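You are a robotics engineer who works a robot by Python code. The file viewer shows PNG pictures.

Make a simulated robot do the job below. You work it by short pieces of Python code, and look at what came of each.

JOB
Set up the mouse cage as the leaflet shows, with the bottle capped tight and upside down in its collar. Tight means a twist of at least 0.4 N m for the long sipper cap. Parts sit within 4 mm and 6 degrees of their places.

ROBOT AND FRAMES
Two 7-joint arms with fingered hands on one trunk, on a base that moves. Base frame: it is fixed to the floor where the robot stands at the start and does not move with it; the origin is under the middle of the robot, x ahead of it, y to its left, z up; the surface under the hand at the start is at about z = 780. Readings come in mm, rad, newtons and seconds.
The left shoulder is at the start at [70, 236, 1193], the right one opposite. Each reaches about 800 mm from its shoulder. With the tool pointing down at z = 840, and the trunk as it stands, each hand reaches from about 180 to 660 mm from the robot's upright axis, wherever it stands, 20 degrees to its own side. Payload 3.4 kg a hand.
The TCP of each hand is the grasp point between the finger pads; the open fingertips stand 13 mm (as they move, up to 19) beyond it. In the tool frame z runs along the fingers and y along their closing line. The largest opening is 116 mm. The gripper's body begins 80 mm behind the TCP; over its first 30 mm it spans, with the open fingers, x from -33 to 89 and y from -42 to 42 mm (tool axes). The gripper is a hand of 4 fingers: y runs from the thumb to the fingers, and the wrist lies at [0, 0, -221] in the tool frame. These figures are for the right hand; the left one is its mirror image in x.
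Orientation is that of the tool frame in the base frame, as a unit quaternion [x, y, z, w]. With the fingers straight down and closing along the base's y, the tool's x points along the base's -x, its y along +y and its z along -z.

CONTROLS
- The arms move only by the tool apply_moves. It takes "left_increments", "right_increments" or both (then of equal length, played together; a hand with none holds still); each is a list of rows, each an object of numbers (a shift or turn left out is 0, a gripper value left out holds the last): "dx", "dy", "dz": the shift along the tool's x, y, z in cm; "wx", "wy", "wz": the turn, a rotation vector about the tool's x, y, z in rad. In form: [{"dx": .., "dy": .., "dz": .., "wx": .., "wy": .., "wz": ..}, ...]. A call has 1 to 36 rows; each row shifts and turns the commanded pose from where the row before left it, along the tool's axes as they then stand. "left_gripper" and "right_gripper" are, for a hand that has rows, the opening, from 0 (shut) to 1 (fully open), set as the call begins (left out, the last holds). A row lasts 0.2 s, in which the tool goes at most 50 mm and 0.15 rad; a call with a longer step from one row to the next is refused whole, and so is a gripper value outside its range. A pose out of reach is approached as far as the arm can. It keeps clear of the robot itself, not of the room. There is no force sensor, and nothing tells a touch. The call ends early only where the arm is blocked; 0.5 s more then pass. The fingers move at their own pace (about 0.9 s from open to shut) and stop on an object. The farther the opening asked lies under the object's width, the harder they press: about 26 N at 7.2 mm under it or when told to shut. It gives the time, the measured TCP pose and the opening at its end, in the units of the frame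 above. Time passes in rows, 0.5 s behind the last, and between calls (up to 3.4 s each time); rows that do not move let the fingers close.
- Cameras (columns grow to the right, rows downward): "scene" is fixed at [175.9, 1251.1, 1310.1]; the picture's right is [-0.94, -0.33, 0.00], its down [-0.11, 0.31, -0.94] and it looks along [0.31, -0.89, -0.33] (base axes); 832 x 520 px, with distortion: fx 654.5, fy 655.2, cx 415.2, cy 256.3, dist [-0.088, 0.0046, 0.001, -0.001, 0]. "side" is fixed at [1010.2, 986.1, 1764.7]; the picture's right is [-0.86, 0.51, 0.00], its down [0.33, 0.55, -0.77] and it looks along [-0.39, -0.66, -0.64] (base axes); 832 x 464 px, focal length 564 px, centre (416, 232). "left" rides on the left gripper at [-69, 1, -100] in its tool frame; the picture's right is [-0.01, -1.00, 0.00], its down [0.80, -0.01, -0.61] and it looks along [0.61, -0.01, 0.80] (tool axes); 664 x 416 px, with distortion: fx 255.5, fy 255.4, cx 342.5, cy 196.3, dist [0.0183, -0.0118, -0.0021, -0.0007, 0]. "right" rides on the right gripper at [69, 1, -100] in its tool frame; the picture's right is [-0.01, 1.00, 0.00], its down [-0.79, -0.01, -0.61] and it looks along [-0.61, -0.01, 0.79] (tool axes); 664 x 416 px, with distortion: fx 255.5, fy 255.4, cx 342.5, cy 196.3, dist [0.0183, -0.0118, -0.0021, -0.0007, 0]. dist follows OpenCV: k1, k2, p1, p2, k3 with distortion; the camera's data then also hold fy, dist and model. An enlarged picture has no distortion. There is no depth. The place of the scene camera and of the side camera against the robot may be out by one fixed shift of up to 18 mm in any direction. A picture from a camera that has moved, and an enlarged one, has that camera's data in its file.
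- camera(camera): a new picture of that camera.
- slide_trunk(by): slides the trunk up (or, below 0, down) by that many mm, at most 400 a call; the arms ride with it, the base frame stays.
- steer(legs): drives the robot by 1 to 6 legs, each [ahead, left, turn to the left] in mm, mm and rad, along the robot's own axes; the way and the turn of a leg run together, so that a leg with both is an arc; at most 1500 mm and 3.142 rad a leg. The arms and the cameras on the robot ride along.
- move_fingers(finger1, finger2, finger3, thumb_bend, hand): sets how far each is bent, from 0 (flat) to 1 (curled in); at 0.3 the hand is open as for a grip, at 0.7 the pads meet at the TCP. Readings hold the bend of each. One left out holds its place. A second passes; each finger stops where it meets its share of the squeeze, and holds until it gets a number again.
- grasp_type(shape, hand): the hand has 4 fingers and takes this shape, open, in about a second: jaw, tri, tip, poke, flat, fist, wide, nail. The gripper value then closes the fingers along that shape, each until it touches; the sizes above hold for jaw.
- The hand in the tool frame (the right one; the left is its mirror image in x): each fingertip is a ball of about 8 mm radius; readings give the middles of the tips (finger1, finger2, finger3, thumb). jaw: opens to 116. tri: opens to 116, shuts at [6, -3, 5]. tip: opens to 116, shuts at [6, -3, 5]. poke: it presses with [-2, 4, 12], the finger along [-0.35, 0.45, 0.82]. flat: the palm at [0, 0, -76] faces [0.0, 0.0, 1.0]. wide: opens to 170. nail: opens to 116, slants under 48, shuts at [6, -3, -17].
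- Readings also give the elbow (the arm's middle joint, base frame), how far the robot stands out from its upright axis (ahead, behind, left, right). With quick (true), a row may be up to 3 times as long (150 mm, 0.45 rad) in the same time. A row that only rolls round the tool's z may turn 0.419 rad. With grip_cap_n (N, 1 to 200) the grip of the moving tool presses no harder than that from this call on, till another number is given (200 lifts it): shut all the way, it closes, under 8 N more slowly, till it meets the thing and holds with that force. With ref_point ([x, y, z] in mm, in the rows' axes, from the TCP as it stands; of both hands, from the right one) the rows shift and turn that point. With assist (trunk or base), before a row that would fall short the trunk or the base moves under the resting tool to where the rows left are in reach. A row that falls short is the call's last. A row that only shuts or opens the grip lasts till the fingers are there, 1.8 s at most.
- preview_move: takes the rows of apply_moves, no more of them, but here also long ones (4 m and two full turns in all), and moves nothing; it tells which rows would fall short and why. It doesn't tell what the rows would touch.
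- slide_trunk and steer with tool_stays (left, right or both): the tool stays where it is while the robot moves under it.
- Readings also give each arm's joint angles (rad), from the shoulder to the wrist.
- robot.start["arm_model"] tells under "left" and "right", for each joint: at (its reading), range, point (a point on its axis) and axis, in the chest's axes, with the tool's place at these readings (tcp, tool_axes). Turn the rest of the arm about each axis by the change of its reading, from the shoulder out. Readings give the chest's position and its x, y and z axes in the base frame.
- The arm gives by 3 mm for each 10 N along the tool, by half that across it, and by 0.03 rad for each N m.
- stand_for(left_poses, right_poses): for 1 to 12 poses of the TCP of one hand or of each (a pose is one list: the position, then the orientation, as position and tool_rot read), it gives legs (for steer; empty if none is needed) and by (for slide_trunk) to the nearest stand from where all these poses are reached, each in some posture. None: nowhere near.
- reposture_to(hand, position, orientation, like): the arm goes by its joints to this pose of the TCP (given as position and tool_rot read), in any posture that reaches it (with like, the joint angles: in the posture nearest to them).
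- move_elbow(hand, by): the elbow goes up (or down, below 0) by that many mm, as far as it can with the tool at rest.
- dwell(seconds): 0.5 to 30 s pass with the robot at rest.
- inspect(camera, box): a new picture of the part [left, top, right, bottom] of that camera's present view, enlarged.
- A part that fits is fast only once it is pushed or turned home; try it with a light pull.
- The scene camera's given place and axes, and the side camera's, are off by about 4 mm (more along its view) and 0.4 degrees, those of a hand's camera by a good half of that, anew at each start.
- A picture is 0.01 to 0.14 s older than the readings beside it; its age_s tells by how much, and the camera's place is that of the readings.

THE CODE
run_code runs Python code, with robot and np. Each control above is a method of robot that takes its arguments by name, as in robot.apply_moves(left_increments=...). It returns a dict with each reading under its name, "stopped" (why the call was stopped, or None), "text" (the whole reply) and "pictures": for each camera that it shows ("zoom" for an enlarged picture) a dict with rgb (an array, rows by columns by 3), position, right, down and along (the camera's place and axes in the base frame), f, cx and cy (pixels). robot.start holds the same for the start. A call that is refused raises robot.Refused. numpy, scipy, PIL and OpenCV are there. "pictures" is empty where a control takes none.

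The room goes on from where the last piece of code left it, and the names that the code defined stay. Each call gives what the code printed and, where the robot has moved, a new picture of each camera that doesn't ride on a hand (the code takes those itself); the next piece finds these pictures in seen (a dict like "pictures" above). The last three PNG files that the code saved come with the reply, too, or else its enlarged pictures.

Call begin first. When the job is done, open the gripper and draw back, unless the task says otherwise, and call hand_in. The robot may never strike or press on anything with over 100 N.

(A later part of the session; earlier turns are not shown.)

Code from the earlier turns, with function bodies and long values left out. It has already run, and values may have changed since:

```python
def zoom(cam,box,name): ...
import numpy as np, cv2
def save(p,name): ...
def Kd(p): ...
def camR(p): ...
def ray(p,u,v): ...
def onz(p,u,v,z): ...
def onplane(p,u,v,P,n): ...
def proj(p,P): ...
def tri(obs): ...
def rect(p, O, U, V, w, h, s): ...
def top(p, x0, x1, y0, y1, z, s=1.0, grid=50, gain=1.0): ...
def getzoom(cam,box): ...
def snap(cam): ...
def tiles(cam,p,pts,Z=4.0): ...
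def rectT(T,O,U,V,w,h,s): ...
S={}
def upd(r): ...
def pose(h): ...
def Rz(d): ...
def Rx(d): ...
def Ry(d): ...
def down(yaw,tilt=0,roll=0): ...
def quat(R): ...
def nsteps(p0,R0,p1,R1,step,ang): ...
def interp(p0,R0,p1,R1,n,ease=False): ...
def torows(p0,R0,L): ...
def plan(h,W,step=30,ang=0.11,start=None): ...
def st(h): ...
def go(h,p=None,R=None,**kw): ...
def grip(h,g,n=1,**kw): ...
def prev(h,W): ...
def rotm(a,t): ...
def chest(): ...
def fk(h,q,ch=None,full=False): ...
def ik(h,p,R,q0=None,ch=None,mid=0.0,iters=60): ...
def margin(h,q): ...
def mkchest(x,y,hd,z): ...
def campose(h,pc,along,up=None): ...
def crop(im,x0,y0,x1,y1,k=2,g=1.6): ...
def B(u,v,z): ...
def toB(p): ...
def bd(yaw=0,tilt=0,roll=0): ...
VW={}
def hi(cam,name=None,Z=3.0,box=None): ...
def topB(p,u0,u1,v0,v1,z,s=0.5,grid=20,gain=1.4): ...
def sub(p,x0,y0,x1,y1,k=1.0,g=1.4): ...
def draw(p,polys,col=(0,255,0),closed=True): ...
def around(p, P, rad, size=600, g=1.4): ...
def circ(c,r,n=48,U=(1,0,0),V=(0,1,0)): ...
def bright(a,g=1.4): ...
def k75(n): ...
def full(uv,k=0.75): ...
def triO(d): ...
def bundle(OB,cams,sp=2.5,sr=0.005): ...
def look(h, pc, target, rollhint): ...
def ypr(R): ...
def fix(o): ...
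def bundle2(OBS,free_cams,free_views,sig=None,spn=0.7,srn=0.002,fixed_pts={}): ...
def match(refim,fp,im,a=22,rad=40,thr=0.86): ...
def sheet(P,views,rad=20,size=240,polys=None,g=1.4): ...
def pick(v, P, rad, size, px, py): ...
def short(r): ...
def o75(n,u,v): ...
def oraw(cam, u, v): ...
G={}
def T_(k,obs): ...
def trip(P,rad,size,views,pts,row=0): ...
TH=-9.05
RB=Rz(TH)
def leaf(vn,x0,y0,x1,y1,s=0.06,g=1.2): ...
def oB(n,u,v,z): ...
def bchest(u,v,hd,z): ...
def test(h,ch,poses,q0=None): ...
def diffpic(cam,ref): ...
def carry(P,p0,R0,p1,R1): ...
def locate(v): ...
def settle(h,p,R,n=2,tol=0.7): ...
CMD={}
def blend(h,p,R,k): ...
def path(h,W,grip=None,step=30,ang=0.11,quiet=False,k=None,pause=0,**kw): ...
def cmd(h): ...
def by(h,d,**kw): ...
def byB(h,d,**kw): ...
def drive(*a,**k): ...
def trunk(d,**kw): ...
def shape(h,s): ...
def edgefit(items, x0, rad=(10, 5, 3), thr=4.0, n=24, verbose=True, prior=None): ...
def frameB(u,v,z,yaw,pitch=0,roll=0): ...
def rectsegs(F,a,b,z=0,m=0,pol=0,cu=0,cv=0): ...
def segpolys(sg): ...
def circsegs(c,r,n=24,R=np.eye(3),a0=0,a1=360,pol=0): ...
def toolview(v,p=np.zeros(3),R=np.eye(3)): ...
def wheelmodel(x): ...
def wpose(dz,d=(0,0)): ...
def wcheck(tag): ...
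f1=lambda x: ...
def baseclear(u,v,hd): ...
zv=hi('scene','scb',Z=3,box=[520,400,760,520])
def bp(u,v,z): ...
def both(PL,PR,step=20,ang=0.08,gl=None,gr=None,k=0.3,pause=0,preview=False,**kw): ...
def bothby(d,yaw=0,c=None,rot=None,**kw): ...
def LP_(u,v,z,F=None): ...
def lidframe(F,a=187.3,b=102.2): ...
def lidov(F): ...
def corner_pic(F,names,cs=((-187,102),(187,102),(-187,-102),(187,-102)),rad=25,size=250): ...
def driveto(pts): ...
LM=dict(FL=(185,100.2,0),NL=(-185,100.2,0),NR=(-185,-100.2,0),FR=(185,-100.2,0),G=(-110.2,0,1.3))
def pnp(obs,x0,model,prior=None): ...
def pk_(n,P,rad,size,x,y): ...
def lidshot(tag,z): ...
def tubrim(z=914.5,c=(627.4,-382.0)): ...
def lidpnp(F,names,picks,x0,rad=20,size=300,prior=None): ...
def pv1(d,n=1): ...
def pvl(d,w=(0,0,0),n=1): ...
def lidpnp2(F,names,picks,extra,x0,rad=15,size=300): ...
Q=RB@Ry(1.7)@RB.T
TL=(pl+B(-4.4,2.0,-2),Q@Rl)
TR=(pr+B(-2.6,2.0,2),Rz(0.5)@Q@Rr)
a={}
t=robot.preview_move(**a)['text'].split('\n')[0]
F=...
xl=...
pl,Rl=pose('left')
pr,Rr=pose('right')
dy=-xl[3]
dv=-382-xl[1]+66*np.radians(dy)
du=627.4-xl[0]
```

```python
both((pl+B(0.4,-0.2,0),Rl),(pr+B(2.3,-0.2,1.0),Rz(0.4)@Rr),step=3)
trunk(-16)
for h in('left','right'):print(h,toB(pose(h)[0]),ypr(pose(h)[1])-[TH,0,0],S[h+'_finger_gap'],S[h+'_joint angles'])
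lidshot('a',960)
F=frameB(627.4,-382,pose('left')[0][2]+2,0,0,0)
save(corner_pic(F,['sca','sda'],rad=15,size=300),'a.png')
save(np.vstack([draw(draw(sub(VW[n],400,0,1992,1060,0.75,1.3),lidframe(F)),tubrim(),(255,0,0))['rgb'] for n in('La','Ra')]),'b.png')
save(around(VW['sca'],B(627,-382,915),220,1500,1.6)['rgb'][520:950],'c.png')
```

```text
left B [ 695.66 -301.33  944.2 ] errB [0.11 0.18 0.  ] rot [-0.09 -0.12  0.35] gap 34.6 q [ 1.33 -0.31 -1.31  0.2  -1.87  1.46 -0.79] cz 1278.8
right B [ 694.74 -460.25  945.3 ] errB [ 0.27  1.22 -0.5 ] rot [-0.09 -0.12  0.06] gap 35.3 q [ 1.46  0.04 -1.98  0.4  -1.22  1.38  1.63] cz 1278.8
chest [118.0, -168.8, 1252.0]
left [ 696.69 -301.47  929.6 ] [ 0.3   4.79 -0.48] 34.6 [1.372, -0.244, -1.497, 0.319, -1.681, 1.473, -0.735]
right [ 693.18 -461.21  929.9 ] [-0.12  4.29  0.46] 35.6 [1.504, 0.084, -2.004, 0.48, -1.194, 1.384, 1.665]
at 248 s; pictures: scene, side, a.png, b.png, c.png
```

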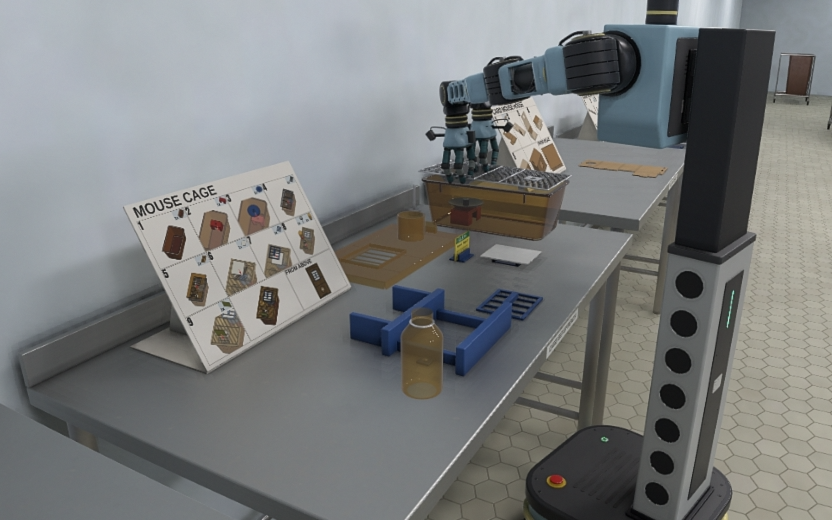

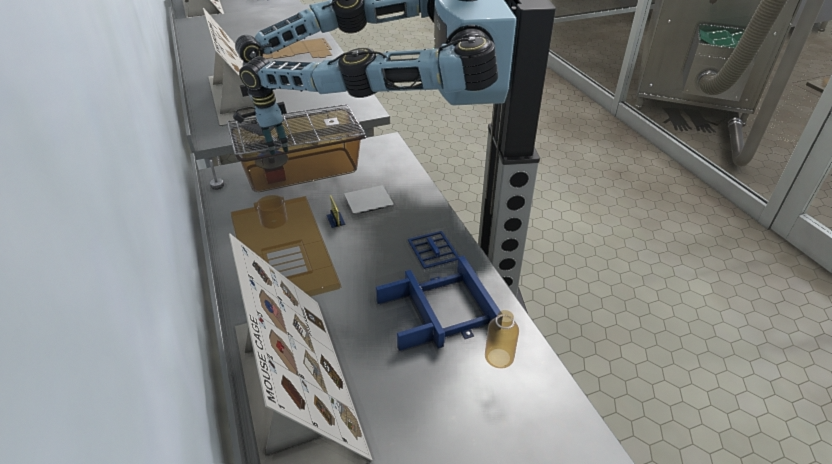

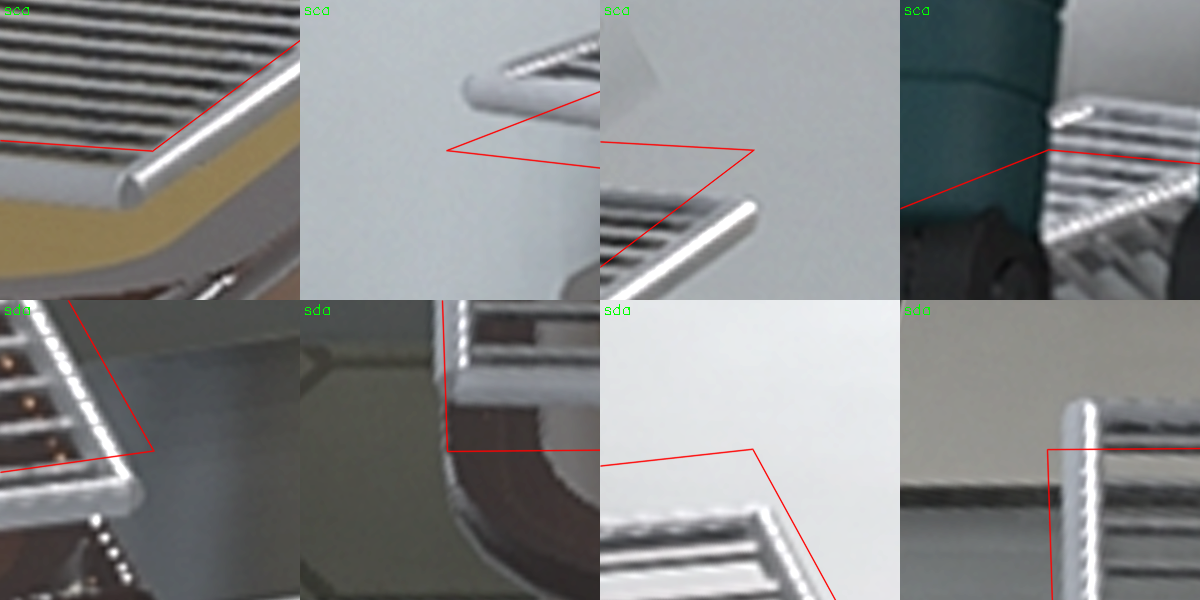

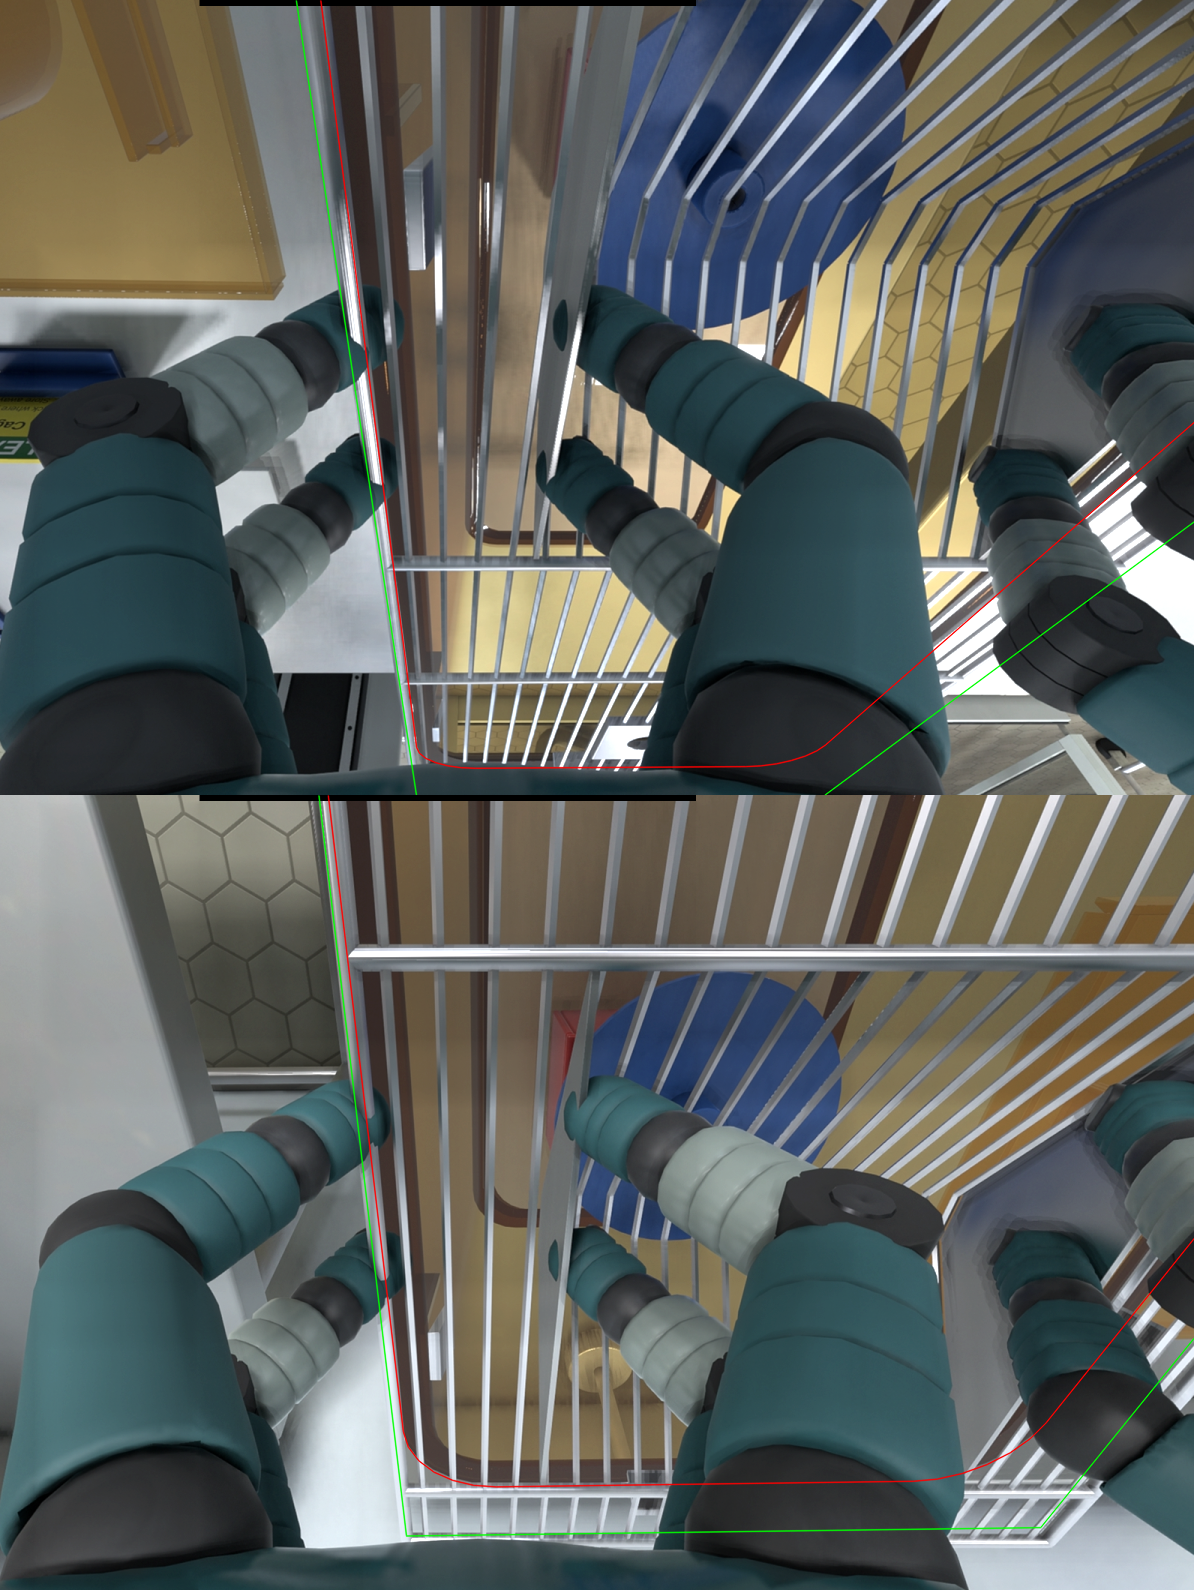

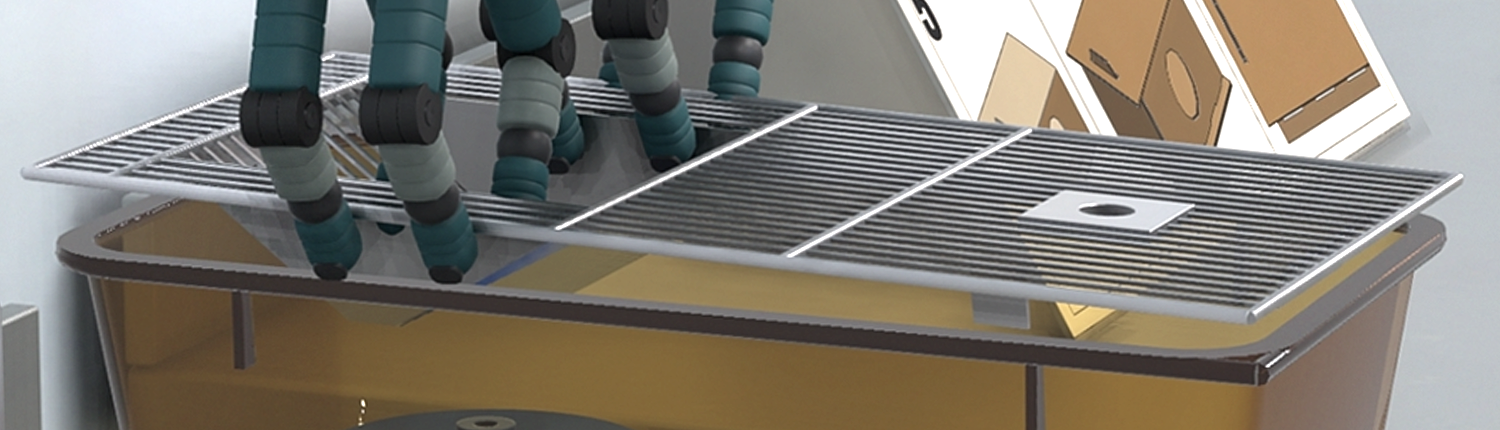

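```python
ims=[]
def lidpic():
    v=hi('scene',None,Z=4,box=[400,130,608,260]);ims.append(around(v,B(627,-382,915),220,1300,1.6)['rgb'][520:800])
bothby([0,0,-3],step=2,k=0);lidpic()
for g,dz in((39,-1.5),(42.5,-1.5),(46,0),(56,0)):
    both((None,None),(None,None),gl=g/116,gr=g/116,k=0,pause=2);lidpic()
    if dz: bothby([0,0,dz],step=2,k=0)
save(np.vstack(ims),'a.png')
```

```text
left B [ 696.55 -301.19  929.1 ] errB [-0.15  0.28  2.5 ] rot [ 0.37 -0.31 -0.01] gap 34.6 q [ 1.37 -0.28 -1.5   0.26 -1.68  1.47 -0.76] cz 1252.3
right B [ 693.15 -460.4   928.8 ] errB [-0.03  0.81  1.9 ] rot [ 0.23 -0.1  -0.12] gap 35.8 q [ 1.49  0.07 -2.    0.44 -1.19  1.39  1.65] cz 1252.3
left B [ 691.22 -298.29  926.5 ] errB [-5.47  3.18 -0.1 ] rot [ 0.01 -0.11  0.11] gap 38.9 q [ 1.36 -0.16 -1.5   0.48 -1.69  1.47 -0.66] cz 1249.6
right B [ 694.7  -459.34  928.2 ] errB [1.53 1.86 1.3 ] rot [-0.44  0.3   1.06] gap 39.2 q [ 1.49  0.05 -2.    0.42 -1.2   1.4   1.63] cz 1249.6
left B [ 691.54 -298.34  926.  ] errB [-5.16  3.13  0.9 ] rot [-0.1  -0.12  0.12] gap 39.9 q [ 1.36 -0.16 -1.5   0.48 -1.69  1.47 -0.66] cz 1249.6
right B [ 694.21 -458.81  926.6 ] errB [1.04 2.39 1.2 ] rot [-0.55  0.18  1.06] gap 40.2 q [ 1.49  0.05 -2.    0.42 -1.2   1.39  1.63] cz 1249.6
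left B [ 690.77 -297.95  926.5 ] errB [-5.93  3.51  1.4 ] rot [ 0.01 -0.11  0.11] gap 42.0 q [ 1.36 -0.16 -1.5   0.49 -1.69  1.47 -0.65] cz 1251.2
right B [ 694.35 -457.78  927.9 ] errB [1.18 3.43 2.5 ] rot [-0.55  0.18  1.06] gap 40.8 q [ 1.49  0.05 -2.    0.42 -1.2   1.39  1.63] cz 1251.2
left B [ 692.18 -298.54  924.6 ] errB [-4.52  2.93  1.  ] rot [ 0.01 -0.11  0.11] gap 41.2 q [ 1.35 -0.18 -1.5   0.44 -1.69  1.47 -0.68] cz 1250.1
right B [ 694.49 -457.35  927.9 ] errB [1.31 3.85 4.  ] rot [-0.77  0.05  1.07] gap 40.4 q [ 1.48  0.04 -2.    0.41 -1.2   1.39  1.63] cz 1250.1
left B [ 693.51 -300.55  923.1 ] errB [-3.18  0.91 -0.5 ] rot [ 0.13 -0.1   0.11] gap 43.4 q [ 1.35 -0.18 -1.5   0.45 -1.69  1.47 -0.67] cz 1250.2
right B [ 693.91 -459.47  924.3 ] errB [0.74 1.74 0.4 ] rot [-0.45  0.3   0.83] gap 44.0 q [ 1.48  0.04 -2.    0.41 -1.2   1.39  1.63] cz 1250.2
left B [ 690.   -298.89  925.8 ] errB [-6.69  2.58  2.2 ] rot [0. 0. 0.] gap 55.4 q [ 1.35 -0.15 -1.51  0.49 -1.69  1.47 -0.65] cz 1250.2
right B [ 694.05 -459.04  923.9 ] errB [0.87 2.16 0.  ] rot [-0.57  0.41  0.95] gap 55.2 q [ 1.48  0.04 -2.    0.41 -1.2   1.39  1.62] cz 1250.2
at 260 s; pictures: scene, side, a.png
```

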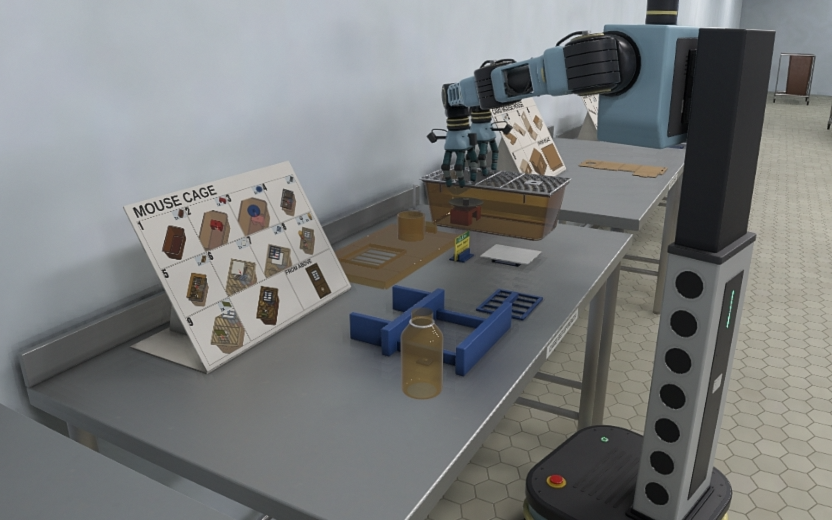

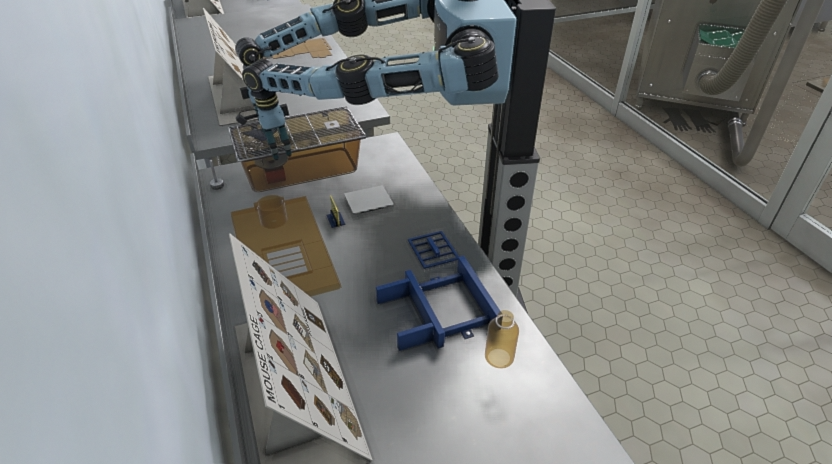

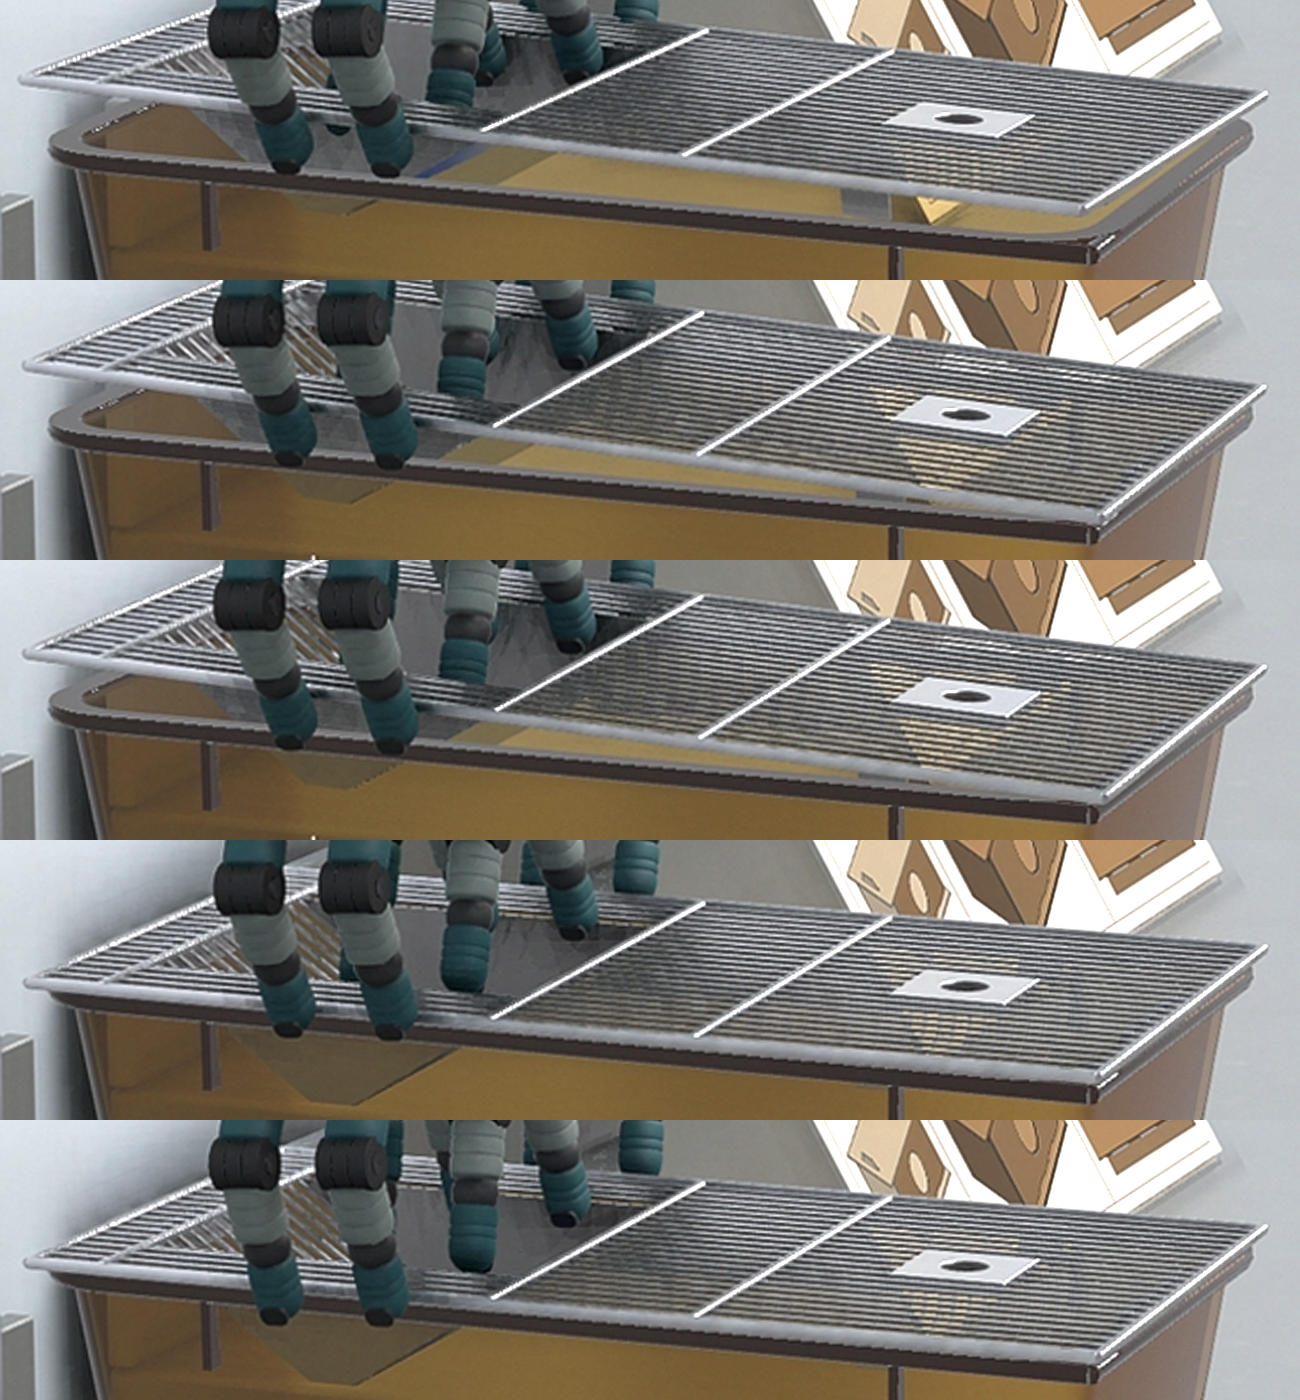

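```python
both((None,None),(None,None),gl=0.55,gr=0.55,k=1)
bothby([0,0,40],step=10,k=0.5)
bothby([-10,0,70],step=20,k=0.5)
go('left',B(560,0,1060),bd(0),step=30)
shape('right','wide')
path('right',[(B(640,-400,1060),bd(90,10)),(B(630,-382,1090),bd(180,35))],step=30)
v=hi('right','R32',Z=4,box=[160,0,520,350])
hi('scene','sca',Z=6,box=[410,140,590,226]);hi('side','sda',Z=6,box=[220,95,380,175])
F=frameB(627.4,-382,917,0,0,0)
save(corner_pic(F,['sca','sda'],rad=15,size=300),'a.png')
save(draw(sub(v,0,0,1440,1400,0.8,1.2),lidframe(F)),'b.png')
```

```text
left B [ 689.95 -299.2   925.8 ] errB [-6.74  2.27  2.2 ] rot [0. 0. 0.] gap 63.2 q [ 1.35 -0.16 -1.51  0.49 -1.69  1.47 -0.65] cz 1250.2
right B [ 693.98 -459.26  923.9 ] errB [0.8  1.95 0.  ] rot [-0.57  0.41  0.95] gap 63.8 q [ 1.48  0.04 -2.    0.41 -1.2   1.39  1.62] cz 1250.2
left B [ 692.37 -298.51  964.3 ] errB [ 2.42  0.69 -1.5 ] rot [0. 0. 0.] gap 63.2 q [ 1.41 -0.1  -1.49  0.6  -1.67  1.53 -0.6 ] cz 1258.4
right B [ 692.45 -459.2   965.2 ] errB [-1.53  0.06  1.3 ] rot [ 0.01 -0.11 -0.  ] gap 63.8 q [ 1.58  0.13 -2.01  0.59 -1.19  1.41  1.7 ] cz 1258.4
left B [ 681.46 -298.63 1034.3 ] errB [ 0.29  0.23 -0.75] rot [0. 0. 0.] gap 63.2 q [ 1.51 -0.03 -1.44  0.76 -1.63  1.65 -0.5 ] cz 1258.4
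right B [ 681.47 -458.31 1034.4 ] errB [-1.74  0.91 -0.15] rot [-0.    0.06  0.  ] gap 64.0 q [ 1.74  0.24 -1.98  0.8  -1.18  1.5   1.79] cz 1258.4
left B [ 559.05    0.04 1060.3 ] errB [-0.95  0.04  0.3 ] rot [0.1  0.24 0.1 ] gap 62.8 q [ 1.42  1.27 -1.32  2.28 -1.54  1.68 -0.3 ] cz 1258.2
right B [ 627.73 -383.43 1089.2 ] errB [-2.27 -1.43 -0.8 ] rot [ 0.33 -0.13 -0.35] gap 170.1 q [ 2.02  0.73 -2.02  2.03 -1.91  0.99 -0.39] cz 1258.5
at 277 s; pictures: scene, side, a.png, b.png
```

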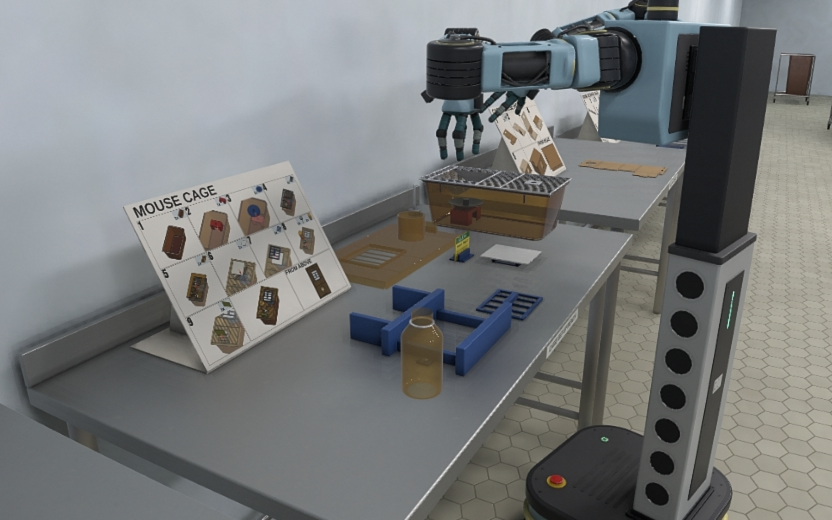

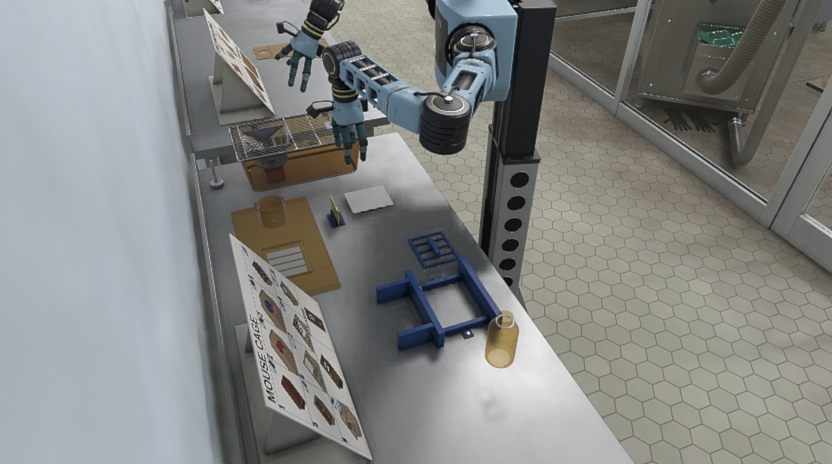

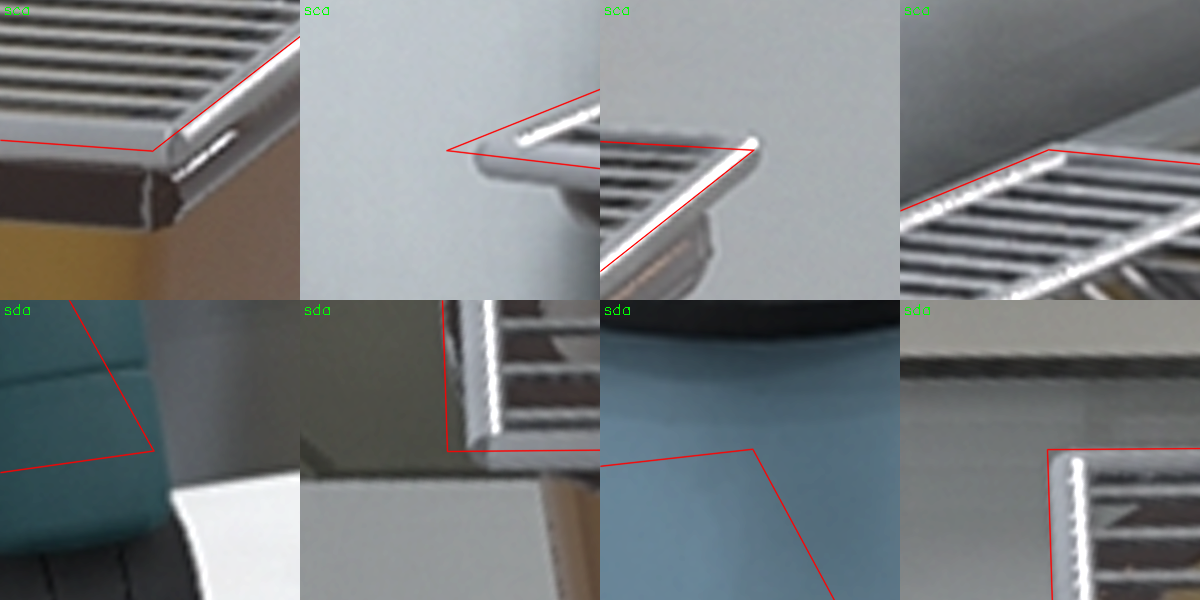

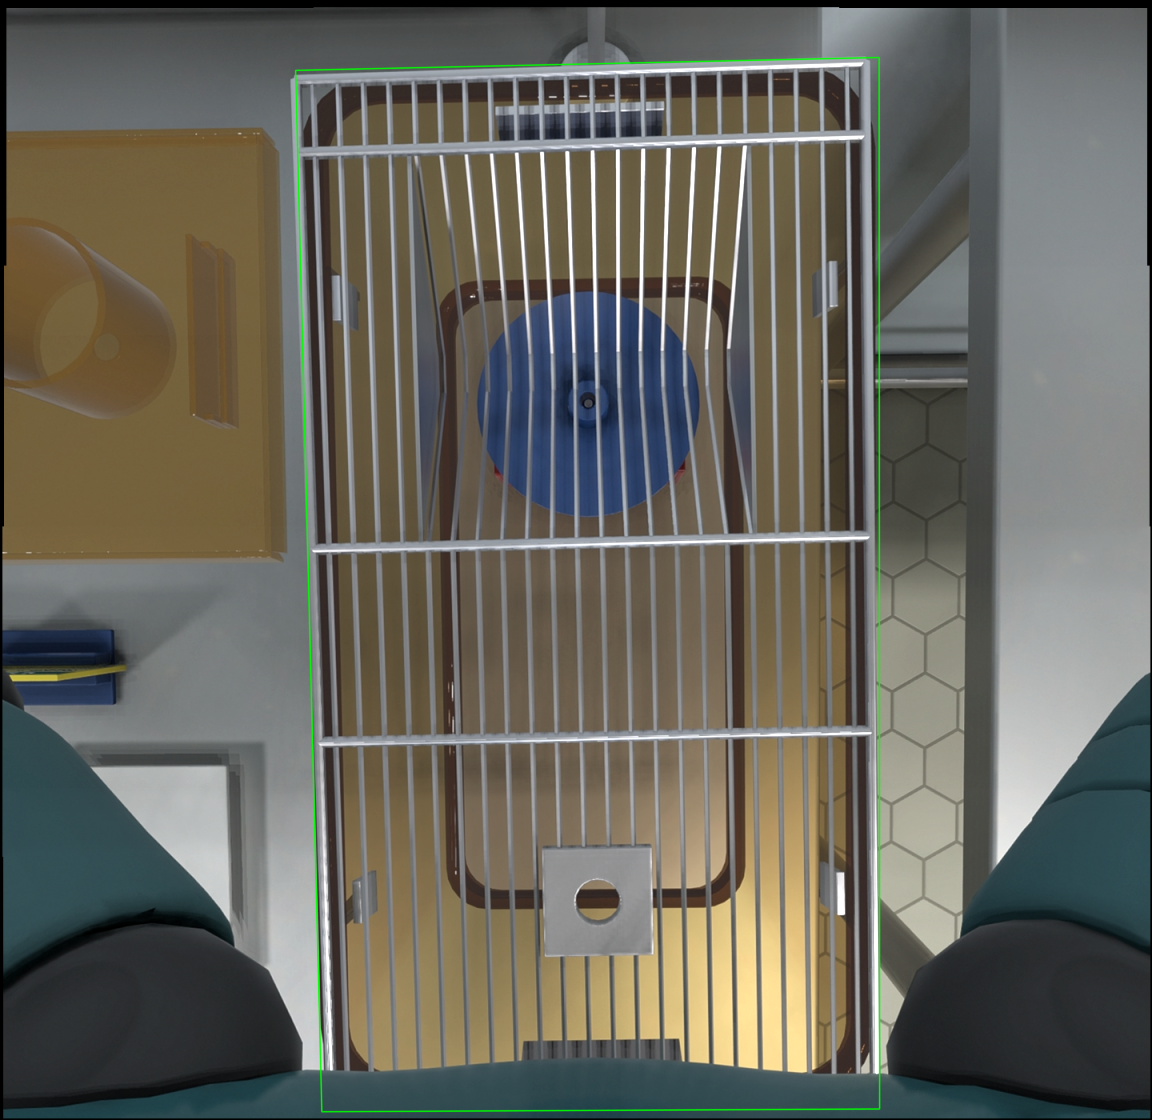

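```python
k=832/240/3
print('column',[toB(onz(zv,q[0]/k,q[1]/k,190))[:2]-[128.7,-150.7] for q in[(455,450),(432,470),(612,497)]])
path('right',[(B(760,-330,1050),bd(180,35))],step=30)
v=hi('right','R33',Z=4)
hi('scene','sc',Z=6,box=[320,165,480,290]);hi('side','sd',Z=6,box=[195,150,350,300])
save(sheet(B(758,-150,820),['R33','sc','sd'],65,600,polys=[circ(B(758,-138.3,849),37),circ(B(758,-138.3,794),37)],g=1.8),'a.png')
save(sheet(B(885,-387,825),['R33','sc','sd'],55,600,polys=[circ(B(885,-387,797),19),circ(B(885,-387,780),19),[G['tip']]],g=1.6),'b.png')
print(toB(G['tip']))
```

```text
column [array([-48.72,  70.62]), array([-38.5 ,  97.27]), array([-147.73,   65.69])]
right B [ 759.46 -329.34 1049.7 ] errB [-0.54  0.66 -0.3 ] rot [ 0.05 -0.16  0.16] gap 170.1 q [ 1.78  0.26 -1.96  1.34 -1.81  0.88 -0.59] cz 1260.7
[ 884.79 -386.77  871.56]
at 278 s; pictures: scene, side, a.png, b.png
```

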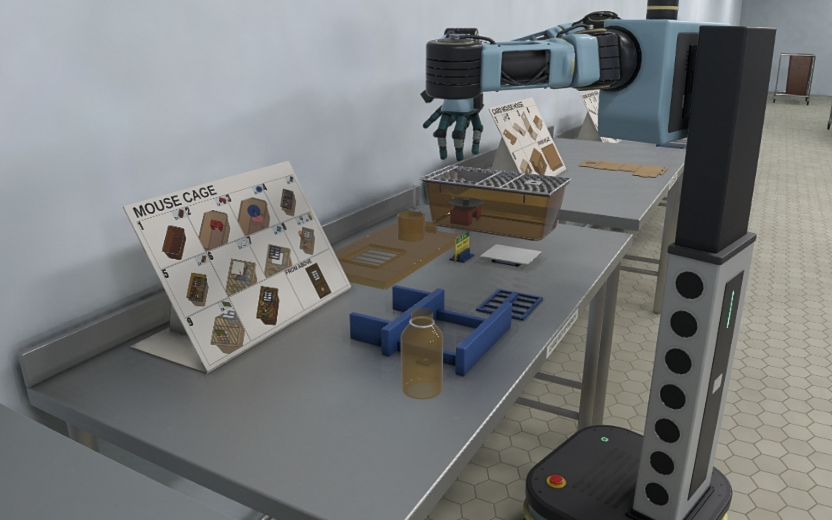

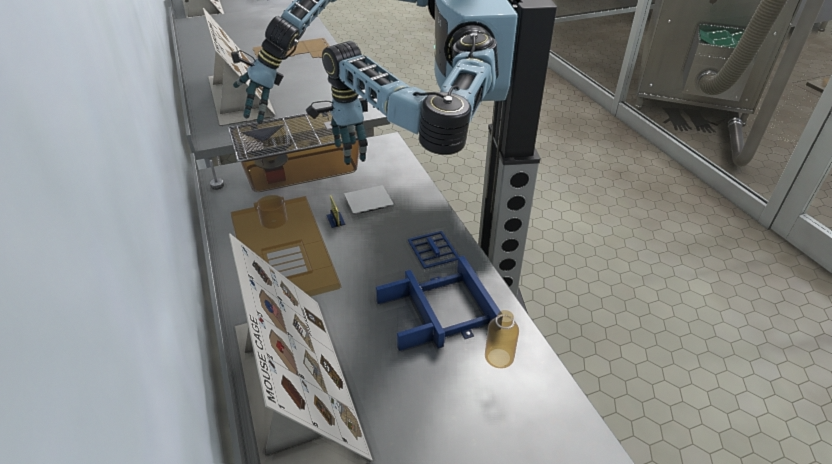

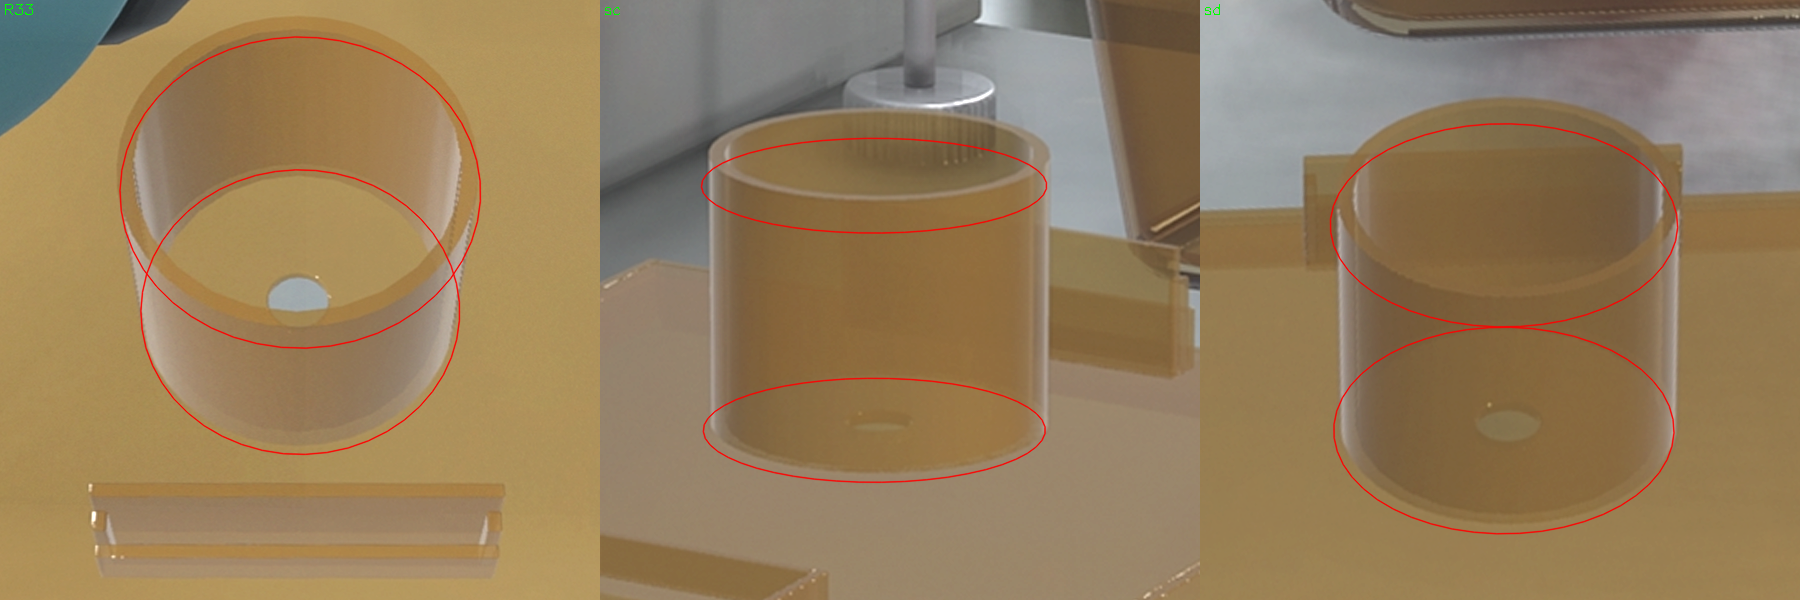

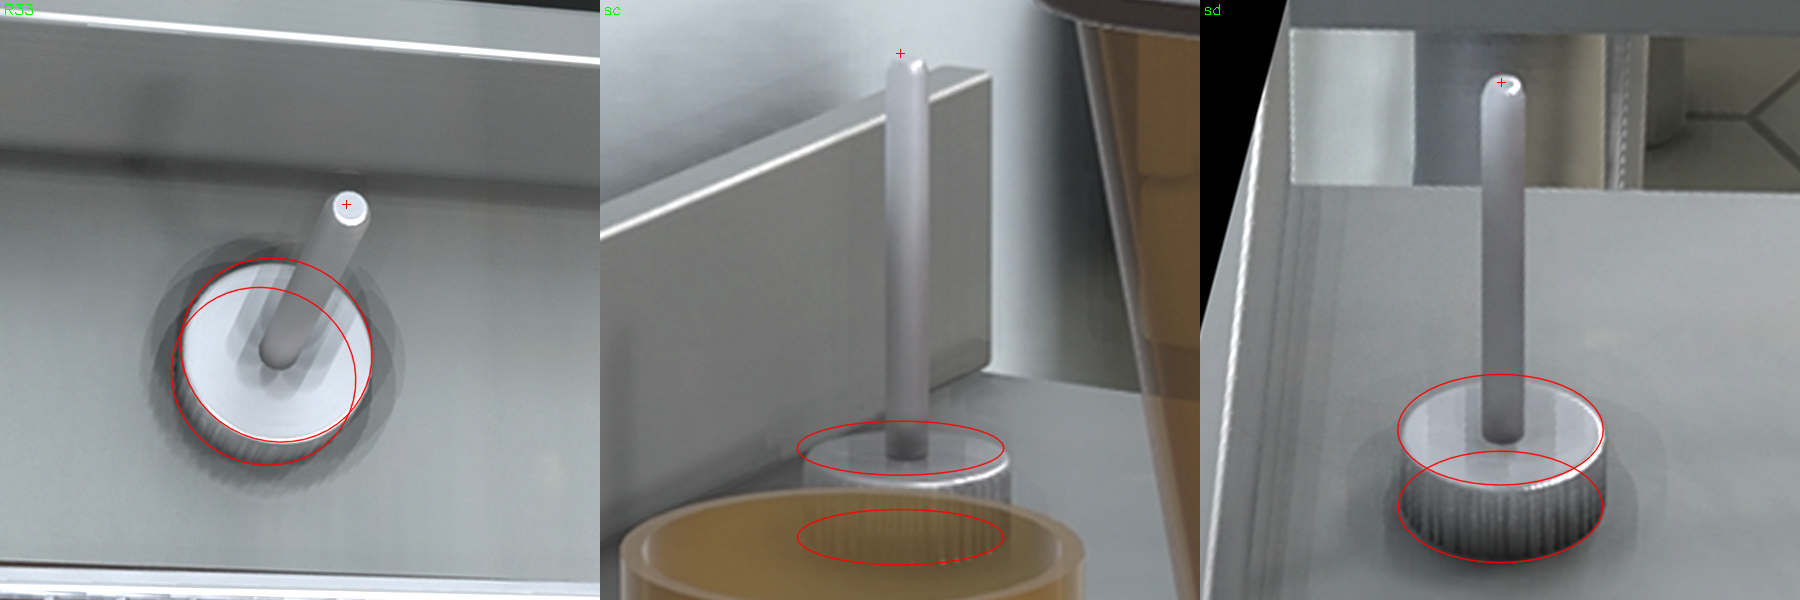

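```python
go('left',B(560,100,1100),bd(0),step=30)
go('right',B(640,-440,1080),bd(170,20),step=30)
drive(180,-20,0)
go('right',B(740,-90,1050),bd(180,35),step=30)
v=hi('right','R34',Z=4)
def covermodel(x): return rectsegs(frameB(x[0],x[1],796,x[2]),x[3],x[4],m=4,pol=0)
for n in('R6','R34'): xc=edgefit([(VW[n],covermodel)],[758.5,-28,89.7,193.5,108.2],rad=(10,5,3))
COV=frameB(xc[0],xc[1],796,xc[2])
a=bright(rect(v,LP_(205,120,0,COV),-COV[1][:,1],-COV[1][:,0],int(240/0.3),int(410/0.3),0.3),1.5)
for u_ in range(-200,201,10): cv2.line(a,(0,int(round((205-u_)/0.3))),(30 if u_%50 else 800,int(round((205-u_)/0.3))),(0,255,0),1)
cv2.line(a,(400,0),(400,1400),(0,255,0),1)
save(np.rot90(a),'a.png')
```

```text
left B [ 559.23   98.09 1099.7 ] errB [-0.77 -1.91 -0.3 ] rot [-0.09 -0.35  0.22] gap 62.8 q [ 1.45  1.62 -1.23  2.28 -1.43  1.73 -0.62] cz 1260.7
right B [ 642.01 -439.38 1079.5 ] errB [ 2.01  0.62 -0.5 ] rot [-0.07 -0.31  0.22] gap 170.1 q [ 1.96  0.68 -1.97  1.72 -1.59  1.16 -0.62] cz 1262.4
robot at [177.23 -19.87] 0.1691541754722401 chest [ 180.27  -17.97 1260.3 ]
left [ 516.65  328.56 1100.4 ] [15.7  -0.35  0.09]
right [ 737.99 -169.12 1080.3 ] [185.59  20.29   0.2 ]
right B [ 740.94  -89.77 1051.2 ] errB [0.94 0.23 1.2 ] rot [0.36 0.01 0.27] gap 170.1 q [ 1.9   0.47 -2.02  1.82 -2.    1.09 -0.05] cz 1260.6
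fit [757.78 -28.82  89.66 192.36 107.29] n [96] med 0.23368560404462596
fit [758.01 -27.67  89.67 191.94 106.92] n [93] med 0.2434183177328791
at 286 s; pictures: scene, side, a.png
```

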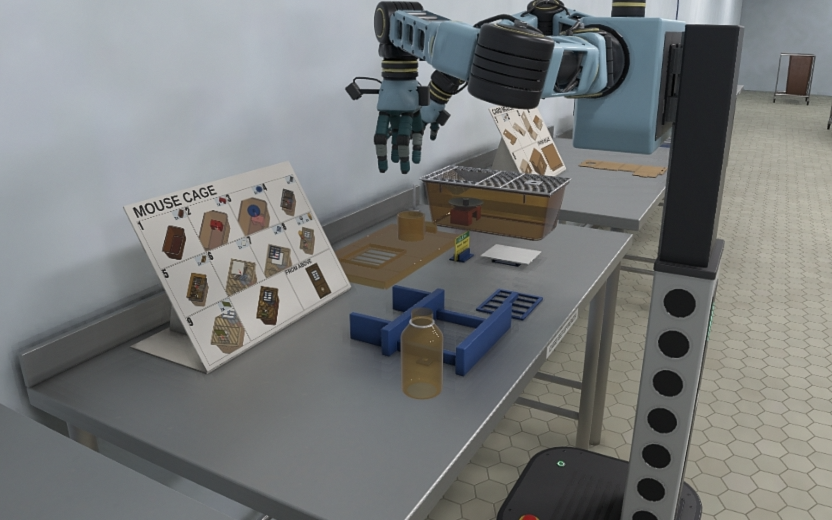

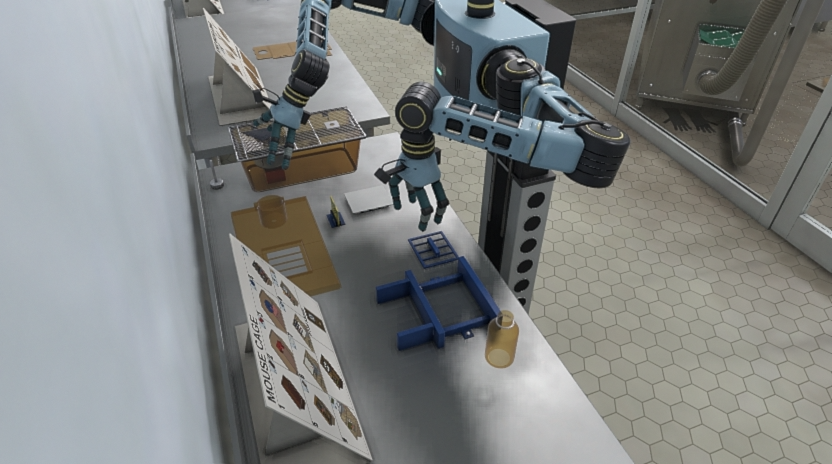

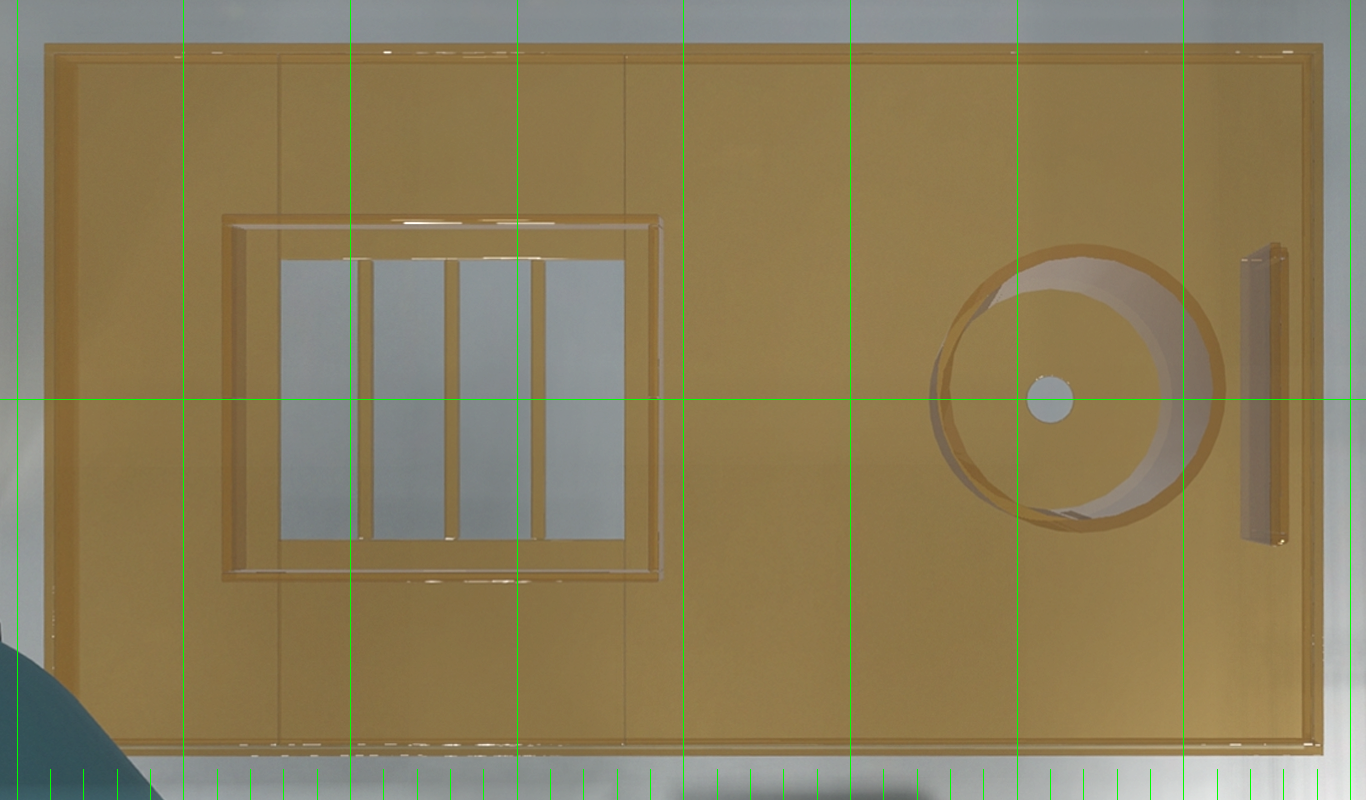

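```python
COV=frameB(757.8,-28.1,796,89.67)
col=LP_(-110,0,0,COV);print(toB(col))
shape('right','jaw')
Rc=bd(179.67)
path('right',[(col+[0,0,170],Rc)],step=30,grip=0.72)
trunk(-70)
go('right',col+[0,0,85],Rc,step=15)
v=hi('right','R35',Z=2)
save(draw(sub(v,0,0,1328,700,1.0,1.3),[circ(col+[0,0,60],36.5),circ(col,7)]),'a.png')
```

```text
[ 757.17 -138.1   796.  ]
right B [ 756.77 -136.36  965.3 ] errB [-0.4   1.74 -0.7 ] rot [0.11 0.12 0.09] gap 83.3 q [ 1.62  0.32 -1.92  1.08 -1.37  1.3  -0.83] cz 1261.8
chest [175.5, -44.3, 1193.1]
right B [ 756.24 -137.46  878.4 ] errB [-0.93  0.64 -2.6 ] rot [-0.12  0.11  0.2 ] gap 83.3 q [ 1.59  0.3  -1.95  1.05 -1.36  1.26 -0.85] cz 1193.1
at 291 s; pictures: scene, side, a.png
```

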